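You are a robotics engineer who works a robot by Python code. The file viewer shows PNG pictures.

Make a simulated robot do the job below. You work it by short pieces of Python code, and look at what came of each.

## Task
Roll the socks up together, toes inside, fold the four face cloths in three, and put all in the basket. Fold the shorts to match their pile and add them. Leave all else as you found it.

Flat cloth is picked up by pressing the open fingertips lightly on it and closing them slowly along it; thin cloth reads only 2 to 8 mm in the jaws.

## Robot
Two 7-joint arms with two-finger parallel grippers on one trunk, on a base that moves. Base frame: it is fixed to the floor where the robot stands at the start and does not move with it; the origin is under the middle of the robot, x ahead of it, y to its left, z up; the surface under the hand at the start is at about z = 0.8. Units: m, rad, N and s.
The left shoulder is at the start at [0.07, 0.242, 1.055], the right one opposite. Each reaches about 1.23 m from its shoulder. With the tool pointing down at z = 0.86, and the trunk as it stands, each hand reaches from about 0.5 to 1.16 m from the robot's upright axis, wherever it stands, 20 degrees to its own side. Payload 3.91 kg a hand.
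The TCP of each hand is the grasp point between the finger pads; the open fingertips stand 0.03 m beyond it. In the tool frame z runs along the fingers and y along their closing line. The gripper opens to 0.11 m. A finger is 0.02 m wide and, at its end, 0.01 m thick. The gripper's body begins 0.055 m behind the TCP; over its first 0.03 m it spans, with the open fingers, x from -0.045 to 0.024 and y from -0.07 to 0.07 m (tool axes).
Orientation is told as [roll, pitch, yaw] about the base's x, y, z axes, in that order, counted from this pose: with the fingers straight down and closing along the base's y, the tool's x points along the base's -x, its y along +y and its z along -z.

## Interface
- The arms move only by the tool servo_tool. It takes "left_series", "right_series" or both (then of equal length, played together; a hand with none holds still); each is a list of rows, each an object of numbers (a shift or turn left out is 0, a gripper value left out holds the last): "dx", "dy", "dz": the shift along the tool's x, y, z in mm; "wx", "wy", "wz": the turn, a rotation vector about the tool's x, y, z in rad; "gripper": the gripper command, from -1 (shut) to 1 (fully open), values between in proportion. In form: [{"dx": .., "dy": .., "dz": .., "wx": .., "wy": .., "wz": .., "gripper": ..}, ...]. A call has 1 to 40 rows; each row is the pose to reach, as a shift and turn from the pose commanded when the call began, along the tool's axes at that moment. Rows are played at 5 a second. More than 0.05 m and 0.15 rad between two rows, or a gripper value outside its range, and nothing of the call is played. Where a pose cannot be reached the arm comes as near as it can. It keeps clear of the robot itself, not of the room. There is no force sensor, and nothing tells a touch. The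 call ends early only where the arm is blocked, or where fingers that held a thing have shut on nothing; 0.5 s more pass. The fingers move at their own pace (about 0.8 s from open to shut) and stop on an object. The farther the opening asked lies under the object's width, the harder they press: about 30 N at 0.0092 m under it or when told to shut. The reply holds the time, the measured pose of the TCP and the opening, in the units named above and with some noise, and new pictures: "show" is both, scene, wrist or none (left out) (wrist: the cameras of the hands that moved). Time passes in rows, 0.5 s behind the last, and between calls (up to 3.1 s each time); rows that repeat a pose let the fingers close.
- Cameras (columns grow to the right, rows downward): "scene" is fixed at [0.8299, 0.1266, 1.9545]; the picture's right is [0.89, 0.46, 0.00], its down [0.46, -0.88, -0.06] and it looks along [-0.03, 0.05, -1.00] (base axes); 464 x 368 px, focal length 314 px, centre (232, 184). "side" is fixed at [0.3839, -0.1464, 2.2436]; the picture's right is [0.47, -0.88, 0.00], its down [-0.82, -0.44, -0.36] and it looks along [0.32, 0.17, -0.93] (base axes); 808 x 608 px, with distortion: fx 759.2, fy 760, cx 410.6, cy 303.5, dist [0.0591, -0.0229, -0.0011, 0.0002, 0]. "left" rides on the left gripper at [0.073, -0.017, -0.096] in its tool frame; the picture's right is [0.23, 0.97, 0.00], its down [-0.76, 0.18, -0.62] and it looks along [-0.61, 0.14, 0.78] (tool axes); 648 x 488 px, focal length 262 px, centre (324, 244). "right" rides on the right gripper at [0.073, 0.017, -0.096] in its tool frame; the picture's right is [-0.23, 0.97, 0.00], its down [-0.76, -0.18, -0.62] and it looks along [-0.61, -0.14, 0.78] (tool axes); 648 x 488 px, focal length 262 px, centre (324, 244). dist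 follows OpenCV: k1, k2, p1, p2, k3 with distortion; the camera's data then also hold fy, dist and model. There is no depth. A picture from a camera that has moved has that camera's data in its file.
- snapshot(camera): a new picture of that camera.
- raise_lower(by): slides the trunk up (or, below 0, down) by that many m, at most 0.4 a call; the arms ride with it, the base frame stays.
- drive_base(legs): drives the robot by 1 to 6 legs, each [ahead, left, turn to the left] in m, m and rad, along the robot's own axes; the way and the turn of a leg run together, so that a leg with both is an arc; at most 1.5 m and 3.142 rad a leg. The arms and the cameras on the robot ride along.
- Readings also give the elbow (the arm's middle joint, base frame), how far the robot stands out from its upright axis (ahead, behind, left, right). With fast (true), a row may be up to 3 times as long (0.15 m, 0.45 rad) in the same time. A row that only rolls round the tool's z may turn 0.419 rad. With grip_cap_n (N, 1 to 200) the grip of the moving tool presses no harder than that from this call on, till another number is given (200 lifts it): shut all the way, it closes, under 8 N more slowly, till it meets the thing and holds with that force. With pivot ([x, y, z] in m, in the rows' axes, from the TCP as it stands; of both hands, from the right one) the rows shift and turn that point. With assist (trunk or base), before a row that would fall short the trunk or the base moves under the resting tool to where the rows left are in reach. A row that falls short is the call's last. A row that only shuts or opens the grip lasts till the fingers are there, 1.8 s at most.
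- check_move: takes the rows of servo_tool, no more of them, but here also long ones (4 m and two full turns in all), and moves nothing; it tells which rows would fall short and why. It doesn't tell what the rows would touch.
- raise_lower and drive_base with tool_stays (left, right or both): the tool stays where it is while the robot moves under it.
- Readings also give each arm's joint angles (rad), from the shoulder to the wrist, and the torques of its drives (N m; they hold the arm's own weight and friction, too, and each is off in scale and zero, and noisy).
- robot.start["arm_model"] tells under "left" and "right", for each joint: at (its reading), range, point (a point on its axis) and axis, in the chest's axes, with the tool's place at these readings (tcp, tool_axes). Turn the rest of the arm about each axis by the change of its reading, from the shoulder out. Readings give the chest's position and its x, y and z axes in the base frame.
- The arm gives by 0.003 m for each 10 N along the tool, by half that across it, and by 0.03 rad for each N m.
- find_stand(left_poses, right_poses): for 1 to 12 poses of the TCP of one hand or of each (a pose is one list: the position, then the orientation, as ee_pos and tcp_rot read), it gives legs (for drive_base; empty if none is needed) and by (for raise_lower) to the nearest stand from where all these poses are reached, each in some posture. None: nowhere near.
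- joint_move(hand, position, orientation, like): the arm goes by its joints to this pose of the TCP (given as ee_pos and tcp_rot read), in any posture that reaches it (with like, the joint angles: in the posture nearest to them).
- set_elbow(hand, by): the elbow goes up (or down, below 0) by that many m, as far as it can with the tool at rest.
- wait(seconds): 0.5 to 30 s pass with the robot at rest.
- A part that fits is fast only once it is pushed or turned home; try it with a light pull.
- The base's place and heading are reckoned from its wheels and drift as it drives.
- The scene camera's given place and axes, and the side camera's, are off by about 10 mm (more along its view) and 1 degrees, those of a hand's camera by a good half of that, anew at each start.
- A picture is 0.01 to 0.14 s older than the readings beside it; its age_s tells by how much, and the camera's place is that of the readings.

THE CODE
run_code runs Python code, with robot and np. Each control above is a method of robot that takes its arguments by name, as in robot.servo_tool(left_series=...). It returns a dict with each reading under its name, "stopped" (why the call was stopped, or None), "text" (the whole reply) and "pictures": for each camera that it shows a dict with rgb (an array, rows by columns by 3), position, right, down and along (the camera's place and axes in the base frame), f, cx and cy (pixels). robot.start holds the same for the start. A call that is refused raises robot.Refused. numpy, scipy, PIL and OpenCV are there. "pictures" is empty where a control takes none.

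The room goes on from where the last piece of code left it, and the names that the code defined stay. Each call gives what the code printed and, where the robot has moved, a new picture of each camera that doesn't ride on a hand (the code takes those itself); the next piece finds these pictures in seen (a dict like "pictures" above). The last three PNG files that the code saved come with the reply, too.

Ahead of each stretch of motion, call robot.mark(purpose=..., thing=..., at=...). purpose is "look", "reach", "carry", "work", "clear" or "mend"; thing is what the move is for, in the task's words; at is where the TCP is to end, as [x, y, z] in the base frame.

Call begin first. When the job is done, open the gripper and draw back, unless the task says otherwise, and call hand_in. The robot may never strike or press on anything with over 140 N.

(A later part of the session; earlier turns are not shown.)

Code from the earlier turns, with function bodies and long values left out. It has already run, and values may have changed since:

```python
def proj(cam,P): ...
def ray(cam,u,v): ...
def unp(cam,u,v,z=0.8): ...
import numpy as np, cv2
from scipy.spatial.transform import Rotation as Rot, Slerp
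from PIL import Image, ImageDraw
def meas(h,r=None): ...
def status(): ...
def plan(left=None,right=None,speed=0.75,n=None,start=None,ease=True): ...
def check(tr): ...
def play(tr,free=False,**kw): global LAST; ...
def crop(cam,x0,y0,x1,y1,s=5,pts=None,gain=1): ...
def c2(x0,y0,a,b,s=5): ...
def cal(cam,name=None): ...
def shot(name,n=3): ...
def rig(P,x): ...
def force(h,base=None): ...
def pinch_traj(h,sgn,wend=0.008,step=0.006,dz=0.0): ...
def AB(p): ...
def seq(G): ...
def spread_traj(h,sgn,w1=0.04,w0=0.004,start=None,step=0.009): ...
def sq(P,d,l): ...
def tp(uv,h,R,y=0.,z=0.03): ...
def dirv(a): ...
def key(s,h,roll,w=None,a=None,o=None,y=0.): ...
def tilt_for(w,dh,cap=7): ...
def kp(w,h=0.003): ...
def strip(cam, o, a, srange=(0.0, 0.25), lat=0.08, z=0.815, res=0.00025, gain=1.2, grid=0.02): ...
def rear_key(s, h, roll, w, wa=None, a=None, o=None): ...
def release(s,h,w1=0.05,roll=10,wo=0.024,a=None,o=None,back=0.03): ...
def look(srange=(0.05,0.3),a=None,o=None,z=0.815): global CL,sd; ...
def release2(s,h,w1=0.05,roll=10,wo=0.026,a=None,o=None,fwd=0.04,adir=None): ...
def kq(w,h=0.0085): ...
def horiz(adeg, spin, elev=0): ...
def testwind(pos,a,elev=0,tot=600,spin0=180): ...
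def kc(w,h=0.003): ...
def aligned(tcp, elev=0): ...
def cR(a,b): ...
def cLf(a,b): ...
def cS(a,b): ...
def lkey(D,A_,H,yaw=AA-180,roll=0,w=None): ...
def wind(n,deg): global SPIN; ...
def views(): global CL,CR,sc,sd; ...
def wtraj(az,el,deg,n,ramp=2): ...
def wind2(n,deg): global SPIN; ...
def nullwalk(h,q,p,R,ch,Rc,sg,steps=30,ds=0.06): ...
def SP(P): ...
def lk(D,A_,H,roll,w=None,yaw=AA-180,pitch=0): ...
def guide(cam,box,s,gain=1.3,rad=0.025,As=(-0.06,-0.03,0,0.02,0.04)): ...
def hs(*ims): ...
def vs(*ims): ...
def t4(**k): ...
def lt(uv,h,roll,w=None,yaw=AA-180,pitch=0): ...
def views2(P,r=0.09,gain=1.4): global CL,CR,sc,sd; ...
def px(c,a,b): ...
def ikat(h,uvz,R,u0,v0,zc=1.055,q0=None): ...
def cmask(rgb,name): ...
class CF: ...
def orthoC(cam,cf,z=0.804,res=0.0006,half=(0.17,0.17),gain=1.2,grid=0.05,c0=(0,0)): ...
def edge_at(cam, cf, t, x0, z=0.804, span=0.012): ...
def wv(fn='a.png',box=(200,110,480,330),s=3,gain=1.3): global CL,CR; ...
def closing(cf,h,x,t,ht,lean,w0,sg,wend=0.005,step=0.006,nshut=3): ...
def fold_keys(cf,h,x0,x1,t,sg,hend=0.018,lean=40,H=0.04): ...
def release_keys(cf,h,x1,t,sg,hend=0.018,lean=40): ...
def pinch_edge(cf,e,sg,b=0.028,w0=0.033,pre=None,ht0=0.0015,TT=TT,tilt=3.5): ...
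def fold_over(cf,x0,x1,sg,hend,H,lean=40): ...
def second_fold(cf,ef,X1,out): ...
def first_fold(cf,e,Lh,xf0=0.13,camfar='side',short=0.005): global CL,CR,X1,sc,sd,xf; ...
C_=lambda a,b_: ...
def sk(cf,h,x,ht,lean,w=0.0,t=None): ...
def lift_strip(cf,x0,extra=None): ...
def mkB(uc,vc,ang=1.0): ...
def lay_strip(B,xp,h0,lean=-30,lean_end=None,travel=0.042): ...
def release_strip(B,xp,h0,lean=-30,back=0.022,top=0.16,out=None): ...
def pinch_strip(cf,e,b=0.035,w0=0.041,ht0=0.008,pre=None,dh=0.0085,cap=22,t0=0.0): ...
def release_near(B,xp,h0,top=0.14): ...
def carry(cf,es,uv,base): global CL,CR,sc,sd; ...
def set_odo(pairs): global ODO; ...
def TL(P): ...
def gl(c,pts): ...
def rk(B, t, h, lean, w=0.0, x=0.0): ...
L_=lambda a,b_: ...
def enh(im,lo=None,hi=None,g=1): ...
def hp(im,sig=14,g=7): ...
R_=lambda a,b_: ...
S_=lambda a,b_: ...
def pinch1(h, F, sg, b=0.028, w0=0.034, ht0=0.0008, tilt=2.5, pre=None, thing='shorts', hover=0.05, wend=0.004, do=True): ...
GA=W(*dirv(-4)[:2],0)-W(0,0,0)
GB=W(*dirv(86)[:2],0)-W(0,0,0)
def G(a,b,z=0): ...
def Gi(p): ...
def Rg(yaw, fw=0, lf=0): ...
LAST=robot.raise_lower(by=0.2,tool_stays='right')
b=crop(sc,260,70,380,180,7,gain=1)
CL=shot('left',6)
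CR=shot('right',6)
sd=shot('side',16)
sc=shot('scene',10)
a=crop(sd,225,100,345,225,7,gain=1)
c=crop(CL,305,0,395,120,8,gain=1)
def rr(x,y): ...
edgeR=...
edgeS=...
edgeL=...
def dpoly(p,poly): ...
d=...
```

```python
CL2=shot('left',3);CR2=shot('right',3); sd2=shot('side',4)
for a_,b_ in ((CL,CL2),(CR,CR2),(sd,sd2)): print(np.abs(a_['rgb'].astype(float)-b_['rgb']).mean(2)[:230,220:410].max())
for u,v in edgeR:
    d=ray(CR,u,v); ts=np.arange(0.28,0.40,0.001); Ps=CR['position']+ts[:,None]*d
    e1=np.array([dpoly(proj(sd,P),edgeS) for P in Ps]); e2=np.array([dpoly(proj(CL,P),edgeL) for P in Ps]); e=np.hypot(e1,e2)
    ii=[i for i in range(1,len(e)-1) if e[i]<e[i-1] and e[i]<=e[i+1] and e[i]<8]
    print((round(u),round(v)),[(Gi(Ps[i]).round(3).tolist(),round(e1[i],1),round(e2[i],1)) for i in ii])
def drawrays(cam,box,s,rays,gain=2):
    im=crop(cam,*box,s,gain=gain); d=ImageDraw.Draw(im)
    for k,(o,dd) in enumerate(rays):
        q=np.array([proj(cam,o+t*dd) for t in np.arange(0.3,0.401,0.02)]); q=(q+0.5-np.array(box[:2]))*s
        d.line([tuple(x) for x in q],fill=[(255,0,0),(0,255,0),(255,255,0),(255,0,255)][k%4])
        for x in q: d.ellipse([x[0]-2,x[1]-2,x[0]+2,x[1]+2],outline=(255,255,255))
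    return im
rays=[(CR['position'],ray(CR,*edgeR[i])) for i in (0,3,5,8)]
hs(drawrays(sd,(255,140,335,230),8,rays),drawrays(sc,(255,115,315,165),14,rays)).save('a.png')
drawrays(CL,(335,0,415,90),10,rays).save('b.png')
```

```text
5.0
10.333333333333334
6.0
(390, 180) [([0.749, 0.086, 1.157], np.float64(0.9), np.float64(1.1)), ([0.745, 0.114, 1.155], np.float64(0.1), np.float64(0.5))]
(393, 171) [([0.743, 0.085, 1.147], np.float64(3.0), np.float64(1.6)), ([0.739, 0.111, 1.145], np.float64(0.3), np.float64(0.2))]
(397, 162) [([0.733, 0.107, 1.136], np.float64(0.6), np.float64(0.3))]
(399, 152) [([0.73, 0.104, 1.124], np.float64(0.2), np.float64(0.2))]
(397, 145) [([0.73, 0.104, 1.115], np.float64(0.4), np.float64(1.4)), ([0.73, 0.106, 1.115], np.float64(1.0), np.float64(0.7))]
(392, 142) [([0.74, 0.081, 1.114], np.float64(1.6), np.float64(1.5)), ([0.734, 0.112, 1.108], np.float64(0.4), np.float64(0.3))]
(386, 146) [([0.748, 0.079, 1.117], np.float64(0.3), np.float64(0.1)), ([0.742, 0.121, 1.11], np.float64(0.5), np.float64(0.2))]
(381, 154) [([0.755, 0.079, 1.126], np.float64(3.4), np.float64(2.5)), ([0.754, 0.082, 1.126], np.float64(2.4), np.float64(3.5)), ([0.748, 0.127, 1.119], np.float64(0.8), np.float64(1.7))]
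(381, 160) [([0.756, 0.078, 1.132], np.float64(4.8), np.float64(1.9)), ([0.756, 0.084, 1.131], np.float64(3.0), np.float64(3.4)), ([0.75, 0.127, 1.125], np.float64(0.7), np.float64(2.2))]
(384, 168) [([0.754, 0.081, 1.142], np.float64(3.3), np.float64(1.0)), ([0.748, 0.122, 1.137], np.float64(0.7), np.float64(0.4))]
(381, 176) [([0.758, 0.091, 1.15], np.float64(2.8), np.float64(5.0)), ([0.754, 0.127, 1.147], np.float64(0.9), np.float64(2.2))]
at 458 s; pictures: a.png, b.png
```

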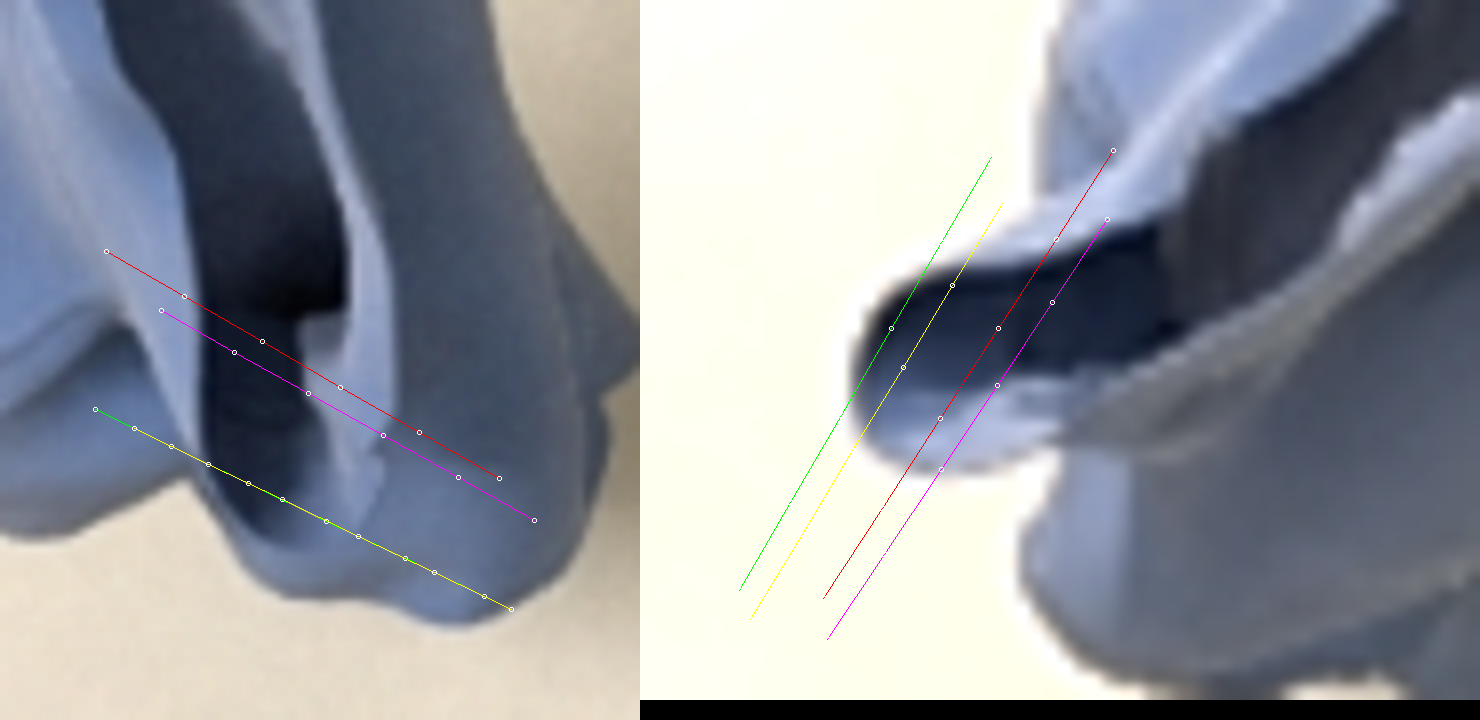

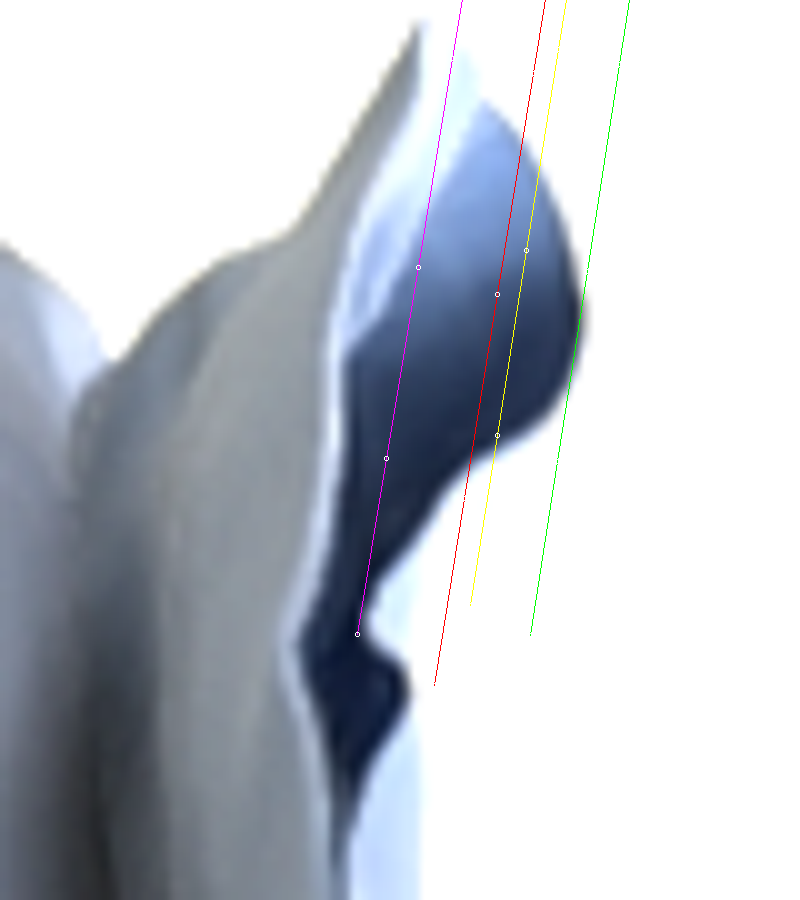

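```python
sd=shot('side',40); sc=shot('scene',40)
a=crop(sd,220,0,340,220,6,gain=1)
hs(enh(a),hp(a,7,14)).save('a.png')
b=crop(sc,265,80,375,170,10,gain=1)
vs(enh(b),hp(b,12,10)).save('b.png')
```

```text
at 458 s; pictures: a.png, b.png
```

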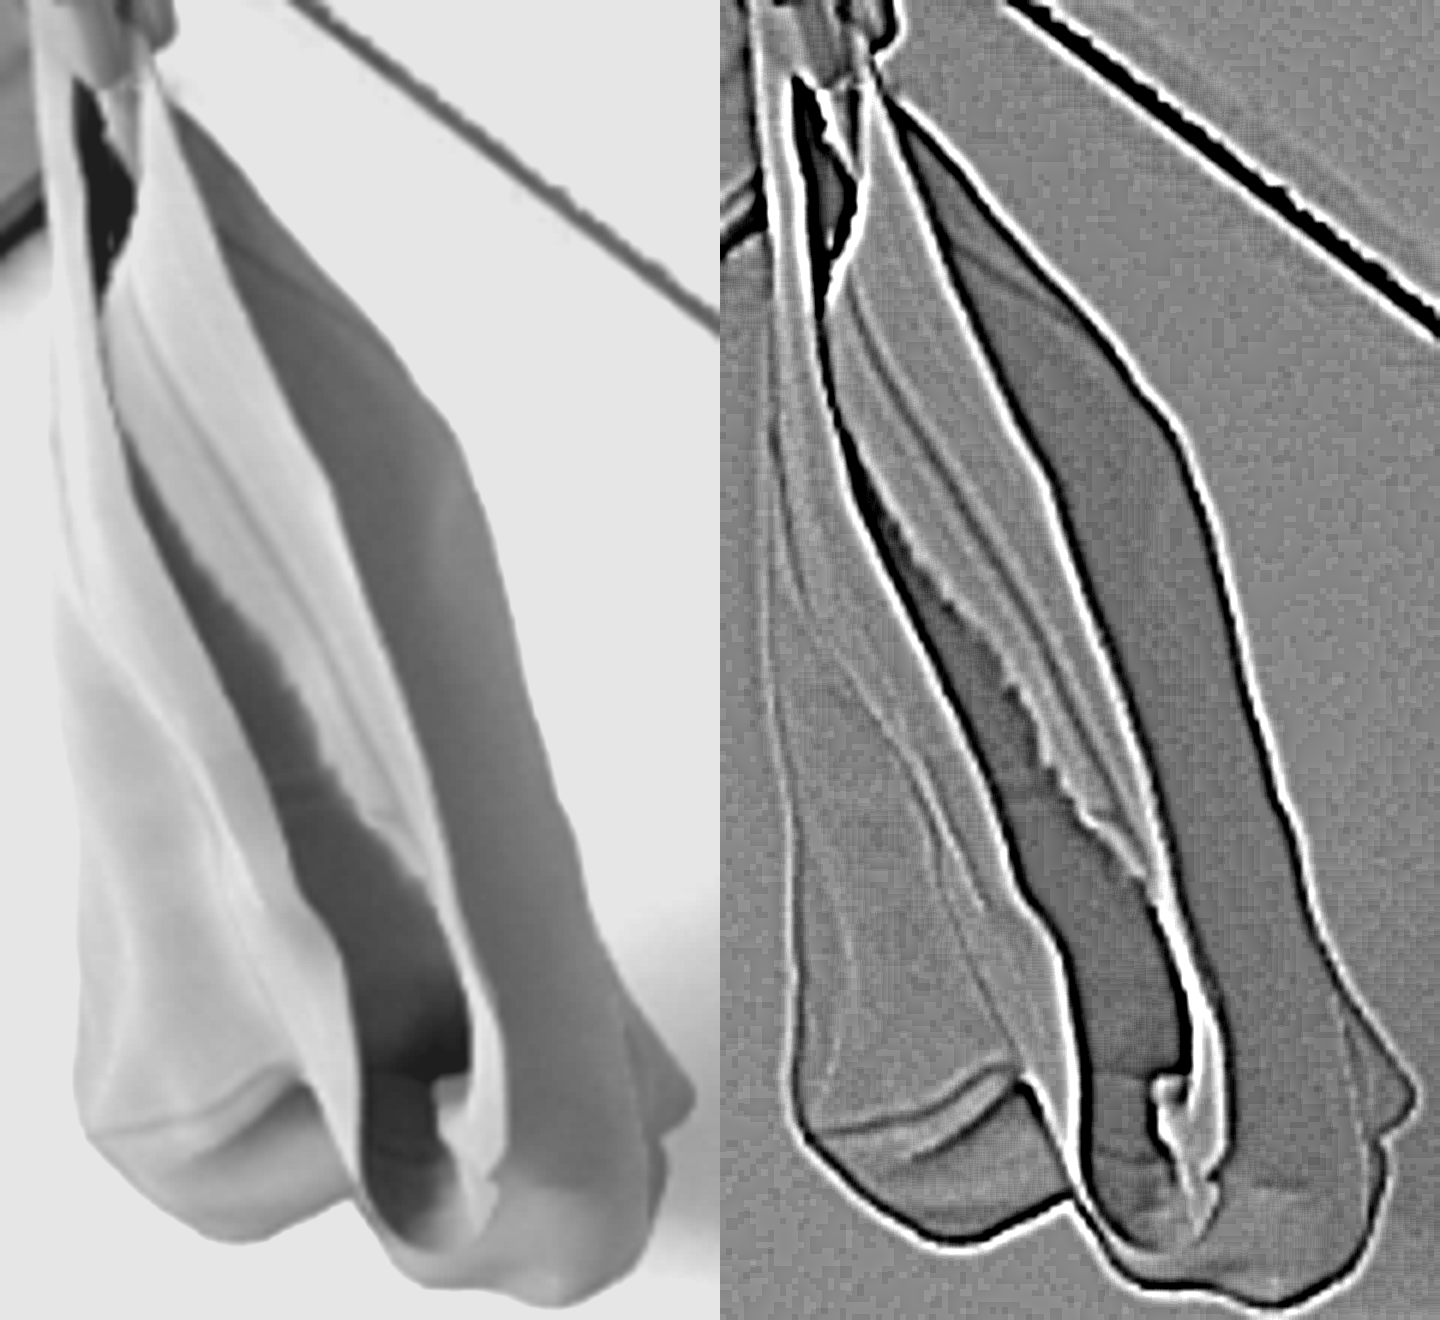

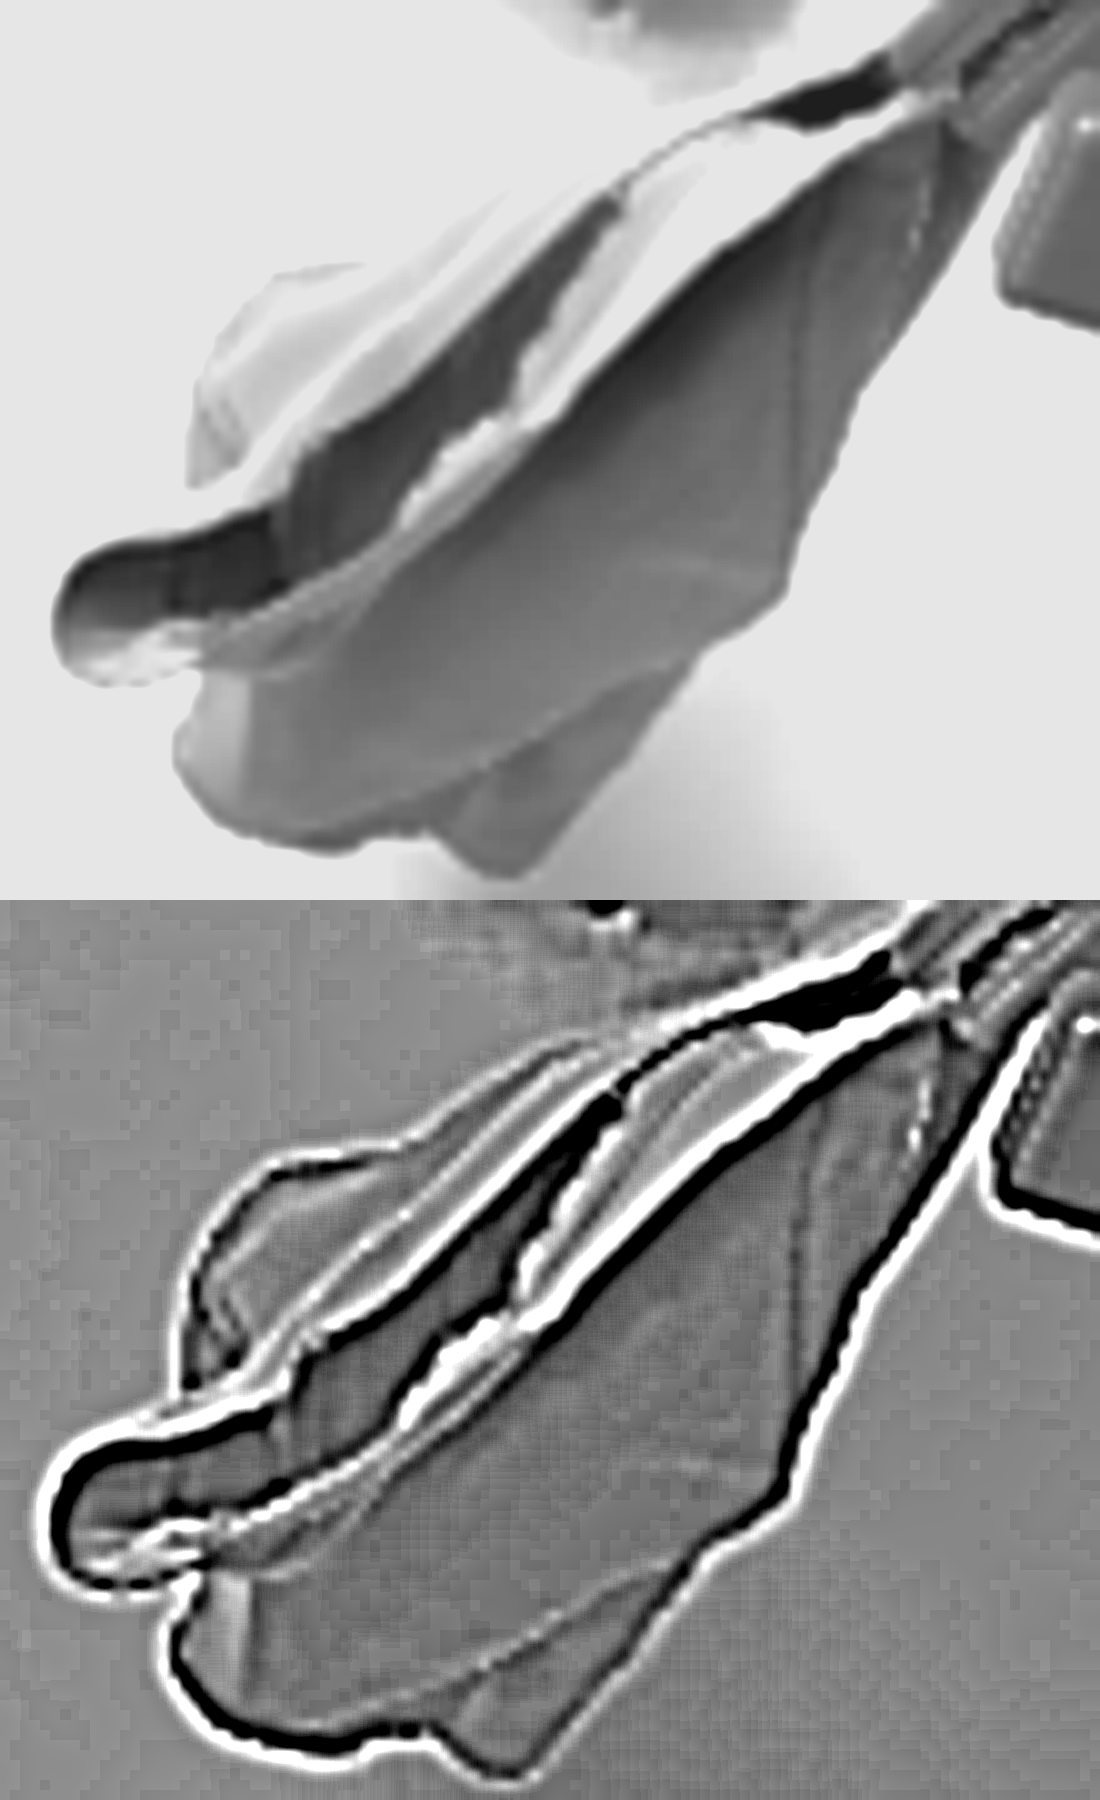

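```python
def match(camA,ptsA,camB,polyB,zr=(0.9,1.5)):
    out=[]
    for u,v in ptsA:
        zs=np.arange(*zr,0.001); Ps=np.array([unp(camA,u,v,z) for z in zs]); e=np.array([dpoly(proj(camB,P),np.array(polyB)) for P in Ps]); i=e.argmin(); out.append(Ps[i]); print(Gi(Ps[i]).round(3),e[i].round(2),proj(camB,Ps[i]).round(1),'R',proj(CR,Ps[i]).round(0))
    return np.array(out)
print('S2'); s2=match(sd,[c2(220,0,x,y,6) for x,y in [(100,1133),(160,1125),(215,1112),(250,1088),(290,1068)]],sc,[c2(265,80,x,y,10) for x,y in [(190,370),(200,390),(220,420),(238,450),(260,490)]])
print('S1'); s1=match(sd,[c2(220,0,x,y,6) for x,y in [(225,238),(270,268),(320,298),(360,322)]],sc,[c2(265,80,x,y,10) for x,y in [(840,150),(825,200),(805,260),(797,350),(803,470)]])
print('far edge'); fe=match(sd,[c2(220,0,x,y,6) for x,y in [(160,90),(220,230),(270,360),(325,470),(370,620),(430,800),(470,980)]],sc,[c2(265,80,x,y,10) for x,y in [(950,105),(830,170),(700,280),(560,410),(440,520),(350,570),(230,625),(170,640)]])
print('near edge'); ne=match(sd,[c2(220,0,x,y,6) for x,y in [(90,230),(130,480),(200,640),(270,800),(300,895),(343,960),(358,1080),(360,1180)]],sc,[c2(265,80,x,y,10) for x,y in [(880,55),(740,120),(610,195),(480,320),(390,400),(310,450),(285,500),(190,535),(100,545),(60,600)]])
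print(Gi(meas('left')[0]))
```

```text
S2
[0.7   0.185 1.097] 8.97 [284.3 107.6] R [406. 140.]
[0.71  0.168 1.108] 3.13 [283.7 113.4] R [403. 146.]
[0.722 0.157 1.113] 0.0 [284.7 118.8] R [397. 150.]
[0.732 0.153 1.118] 0.02 [286.8 122. ] R [391. 155.]
[0.744 0.148 1.12 ] 0.04 [289.  125.9] R [383. 157.]
S1
[0.801 0.162 1.393] 0.12 [345. 105.] R [377. 331.]
[0.809 0.159 1.379] 0.05 [344.4 111.3] R [371. 325.]
[0.819 0.156 1.363] 0.11 [344.3 118.1] R [363. 318.]
[0.827 0.155 1.348] 0.07 [344.6 123.5] R [356. 310.]
far edge
[0.796 0.164 1.442] 0.07 [353.8  93.2] R [385. 357.]
[0.79  0.146 1.418] 0.06 [339.1 103.5] R [387. 350.]
[0.789 0.138 1.383] 0.06 [329.4 112.3] R [385. 332.]
[0.788 0.125 1.357] 0.05 [320.4 120.7] R [383. 320.]
[0.787 0.121 1.305] 0.01 [312.  128.3] R [378. 288.]
[0.779 0.101 1.259] 0.02 [298.  137.2] R [380. 260.]
[0.761 0.075 1.224] 0.02 [282.1 143.3] R [391. 235.]
near edge
[0.782 0.186 1.394] 0.05 [345.2  88.3] R [387. 324.]
[0.769 0.179 1.324] 0.06 [326.1  98.7] R [388. 286.]
[0.766 0.165 1.278] 0.05 [314.4 109.7] R [386. 261.]
[0.761 0.147 1.232] 0.01 [302.9 119.9] R [385. 234.]
[0.755 0.135 1.207] 0.04 [295.5 124.4] R [387. 218.]
[0.757 0.126 1.183] 0.03 [291.9 129.9] R [384. 202.]
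[0.746 0.118 1.144] 0.01 [284.  132.8] R [387. 172.]
[0.729 0.104 1.129] 0.02 [274.5 134. ] R [400. 156.]
[0.8   0.182 1.48 ]
at 458 s; pictures: none, as the robot has not moved
```

```python
def Rz(a): return Rot.from_rotvec([0,0,np.radians(a)]).as_matrix()
Rs=Rz(-50)@Rg(90,0,71); S2=G(0.734,0.107,1.135)
print([ (Rs[:,i]@GA).round(2) for i in range(3)],[ (Rs[:,i]@GB).round(2) for i in range(3)],Rs[2].round(2))
nout=-0.643*GA+0.766*GB
pre=S2-Rs[:,2]*(0.03+0.045)+nout*0.008
tr=plan(right=[(G(0.72,-0.05,1.18),Rz(-30)@Rg(90,0,66),0.05),(pre,Rs,0.036)],speed=0.7); print(len(tr['right'])); r=check(tr)
robot.mark(purpose='reach',thing='shorts',at=(S2+nout*0.004).tolist())
if 'every row' in r['text']:
    play(tr); status(); print(LAST['right_elbow'])
CL=shot('left',3);CR=shot('right',4); sd=shot('side',8); sc=shot('scene',8)
crop(CR,220,60,440,300,5,gain=2.4).rotate(180).save('c.png')
hs(crop(sd,240,140,360,290,6,gain=2.2),crop(sc,220,100,320,190,9,gain=1.8)).save('a.png')
```

```text
[np.float64(-0.25), np.float64(-0.64), np.float64(0.72)] [np.float64(-0.21), np.float64(0.77), np.float64(0.61)] [-0.95 -0.   -0.33]
9
every row is in reach
left T [0.811 0.558 1.479] err mm [ 0.4  4.  -0.6] rot err [-0.004  0.001 -0.003] w 0.0027 q [ 2.46  0.52 -2.15  1.44  2.3  -1.63  2.25]
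right T [0.678 0.453 1.16 ] err mm [0.3 2.2 1. ] rot err [ 0.003 -0.001  0.003] w 0.0361 q [ 1.4   0.67 -1.45  2.3   0.36 -1.    1.22]
clock 461.5 stopped None chest [0.012 0.433 1.256]
[0.423, -0.258, 1.183]
at 463 s; pictures: scene, side, c.png, a.png
```

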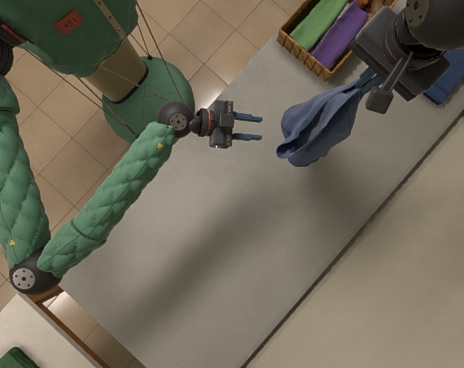

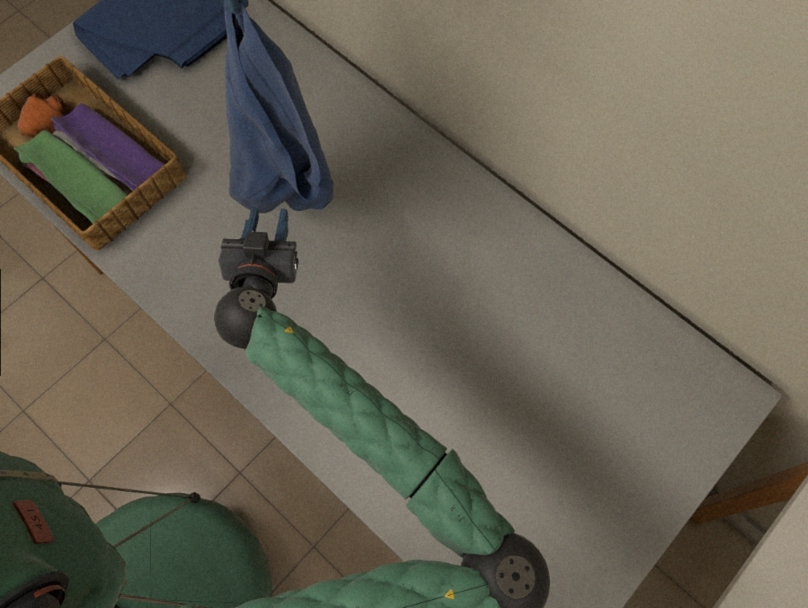

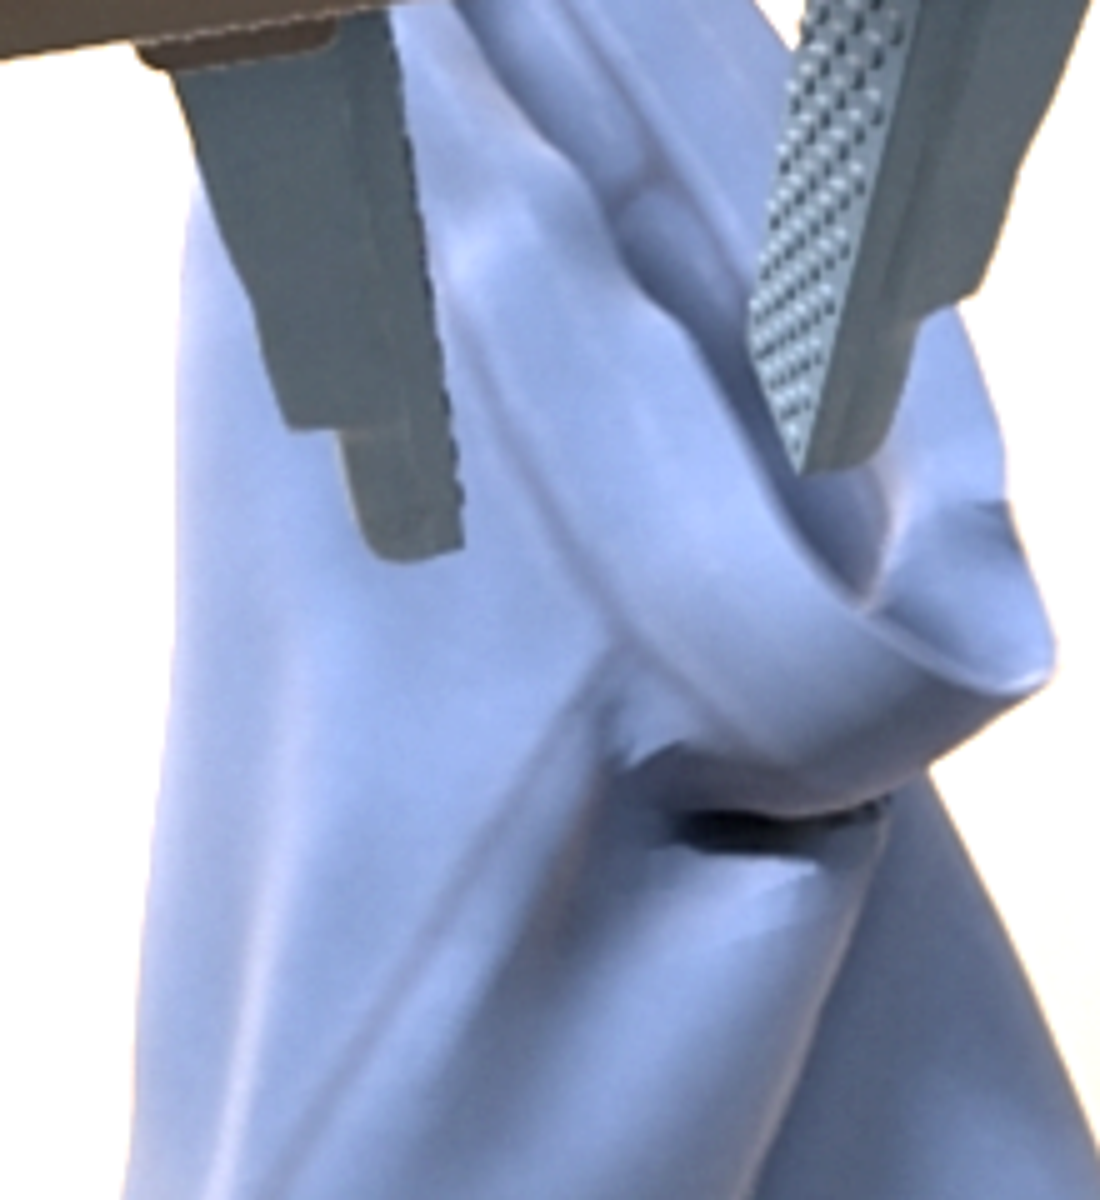

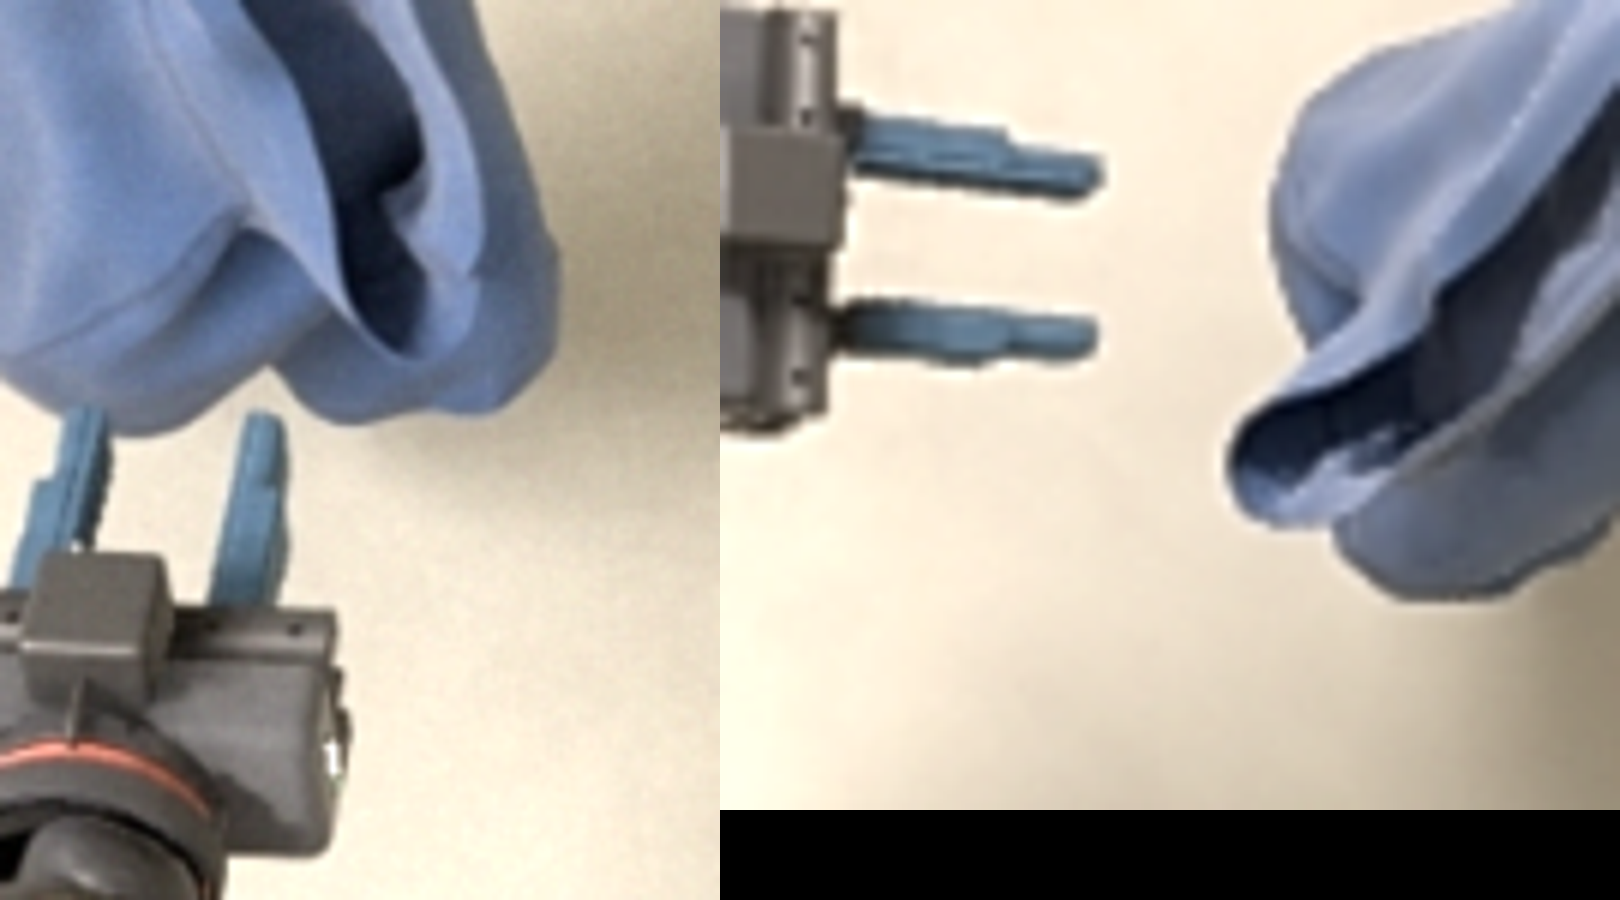

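```python
CRa=CR; 
CR=shot('right',4); sd=shot('side',10); sc=shot('scene',10); CL=shot('left',3); CRb=shot('right',2)
print(np.abs(CRa['rgb'].astype(float)-CR['rgb']).mean(2).max(),np.abs(CRb['rgb'].astype(float)-CR['rgb']).mean(2).max())
crop(CR,220,60,440,300,5,gain=2.4).rotate(180).save('c.png')
hs(crop(sd,240,140,360,290,6,gain=2.2),crop(sc,220,100,320,190,9,gain=1.8)).save('a.png')
```

```text
77.33333333333333 6.666666666666667
at 463 s; pictures: c.png, a.png
```

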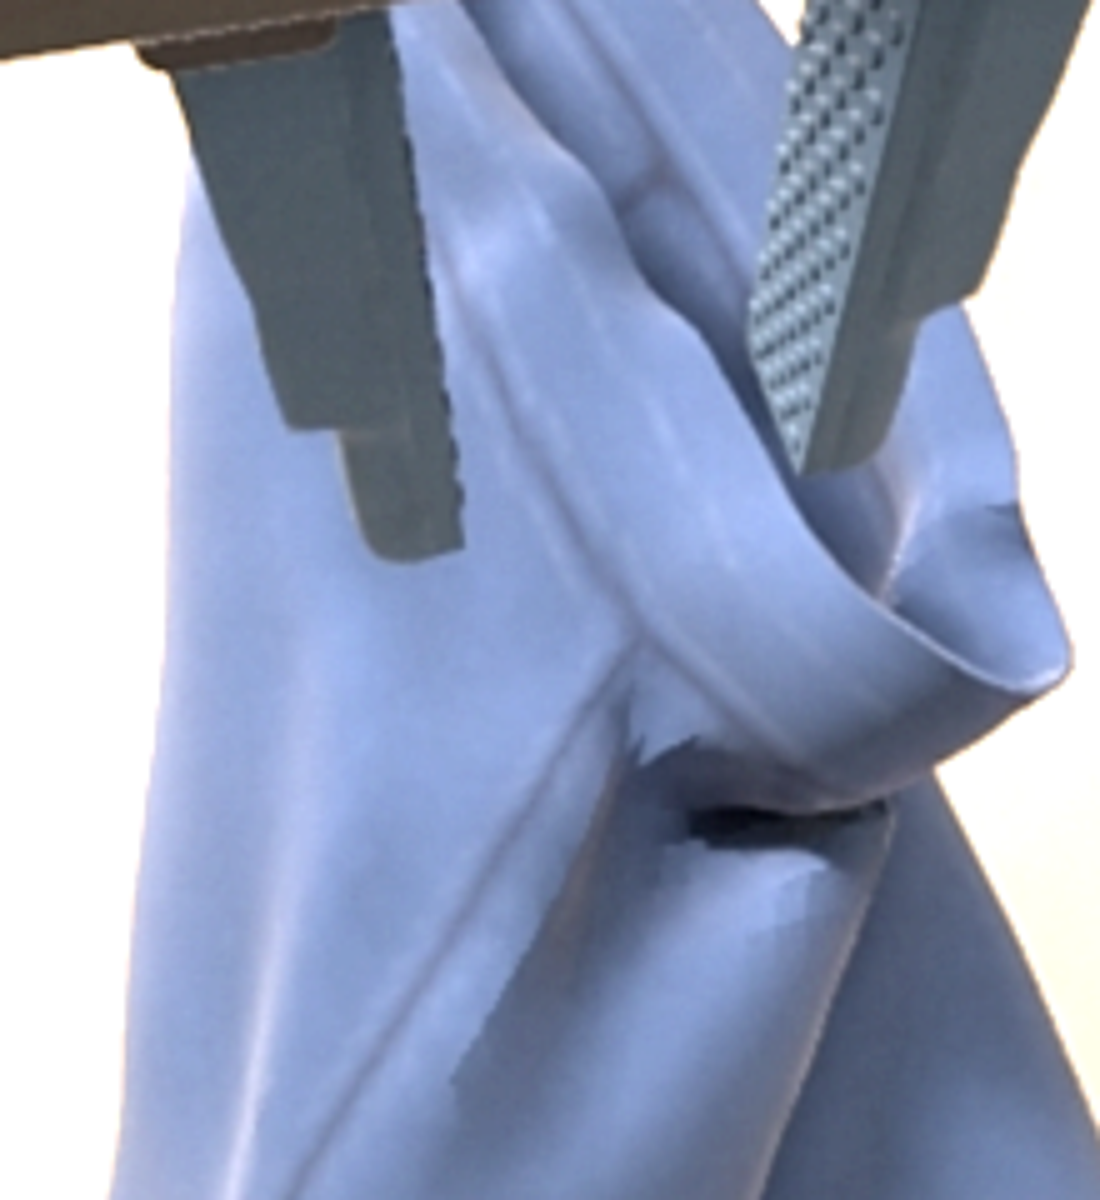

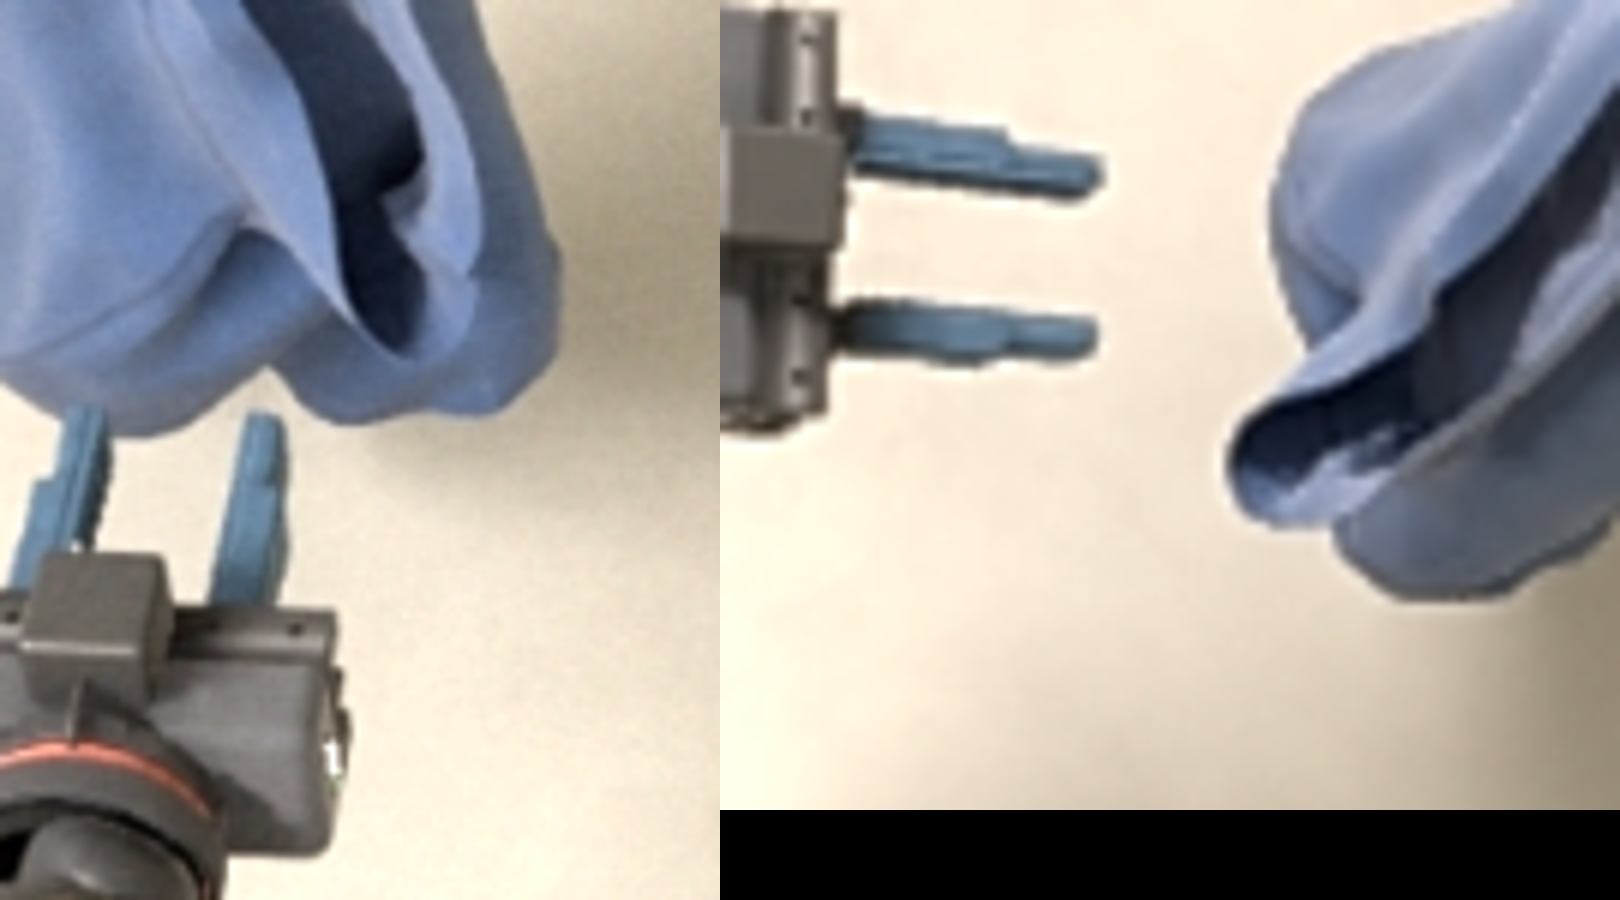

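```python
ims=[]
for i in range(5):
    LAST=robot.wait(seconds=0.6 if i else 3.0); c=shot('scene',1); r_=shot('right',1)
    ims.append(vs(crop(c,240,110,310,180,4,gain=1.8),crop(r_,210,110,350,250,2,gain=2.2).rotate(180))); print(LAST['clock'])
hs(*ims).save('a.png')
```

```text
466.0
466.9
467.8
468.4
469.3
at 470 s; pictures: scene, side, a.png
```

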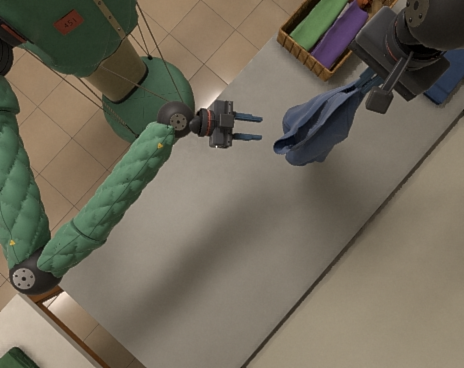

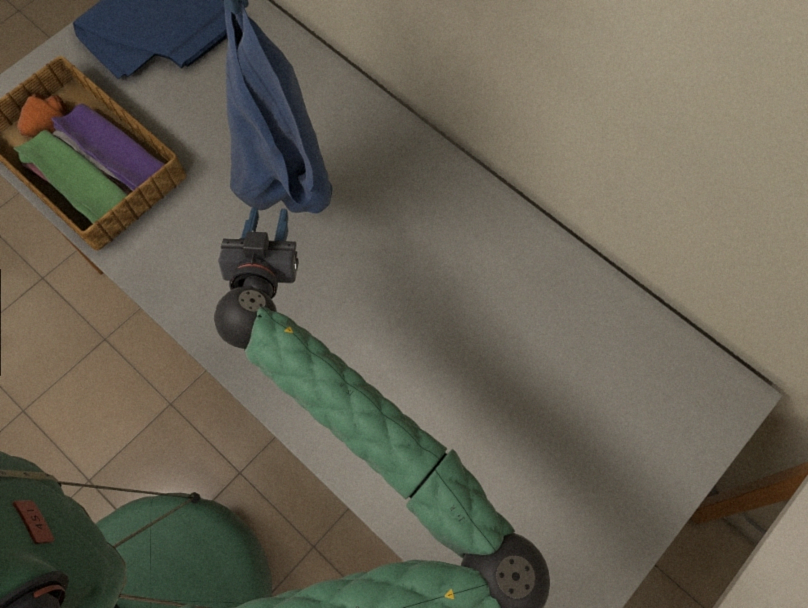

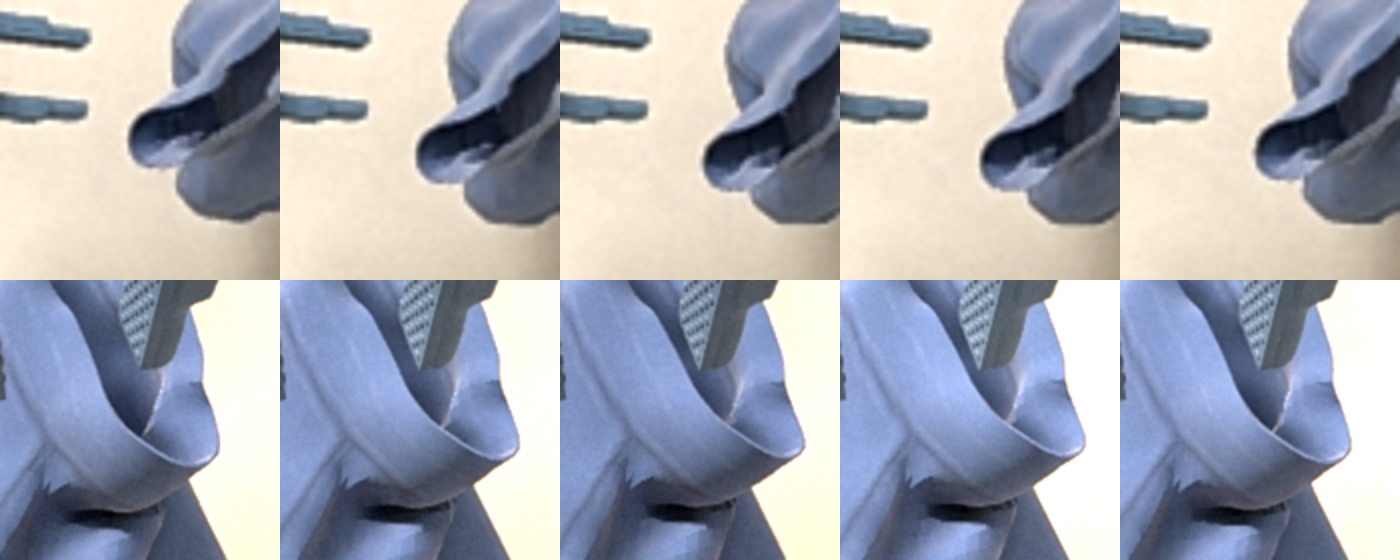

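```python
LAST=robot.wait(seconds=8.0); ims=[]
for i in range(3):
    c=shot('scene',1); r_=shot('right',1)
    ims.append(vs(crop(c,240,110,310,180,4,gain=1.8),crop(r_,210,110,350,250,2,gain=2.2).rotate(180)))
    if i<2: LAST=robot.wait(seconds=0.6)
hs(*ims).save('b.png')
```

```text
at 479 s; pictures: scene, side, b.png
```

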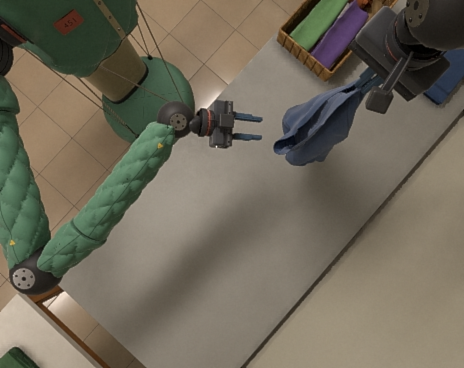

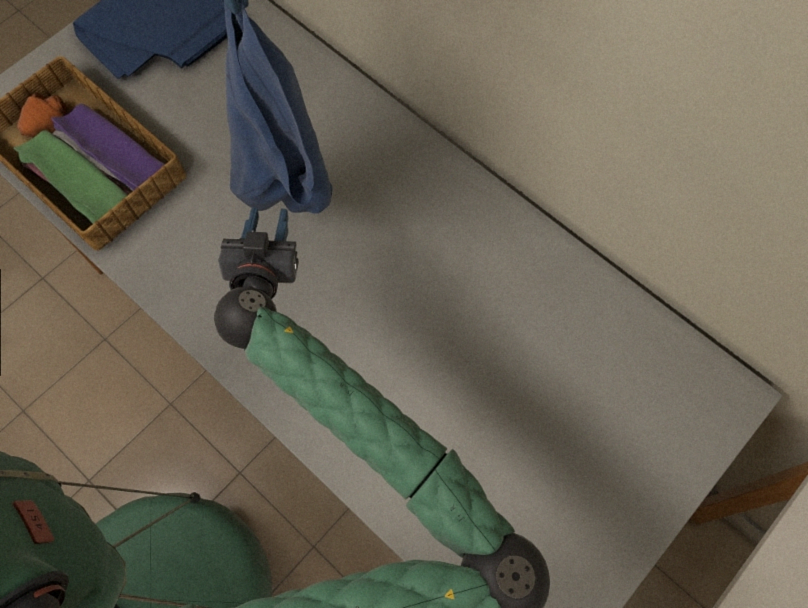

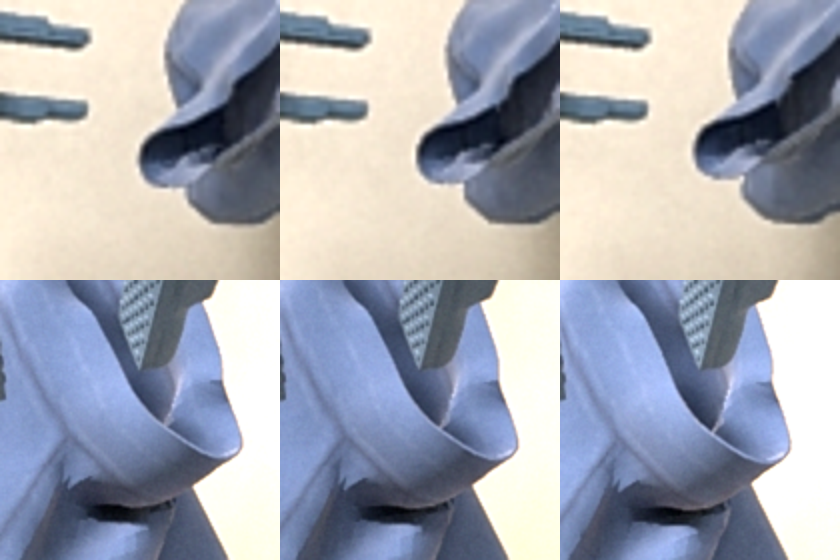

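```python
CR=shot('right',4); sd=shot('side',10); sc=shot('scene',10); CL=shot('left',3)
crop(CR,220,100,380,260,7,gain=2.4).rotate(180).save('c.png')
hs(crop(sd,250,150,330,230,10,gain=2.2),crop(sc,250,115,305,170,15,gain=1.8)).save('a.png')
```

```text
at 479 s; pictures: c.png, a.png
```

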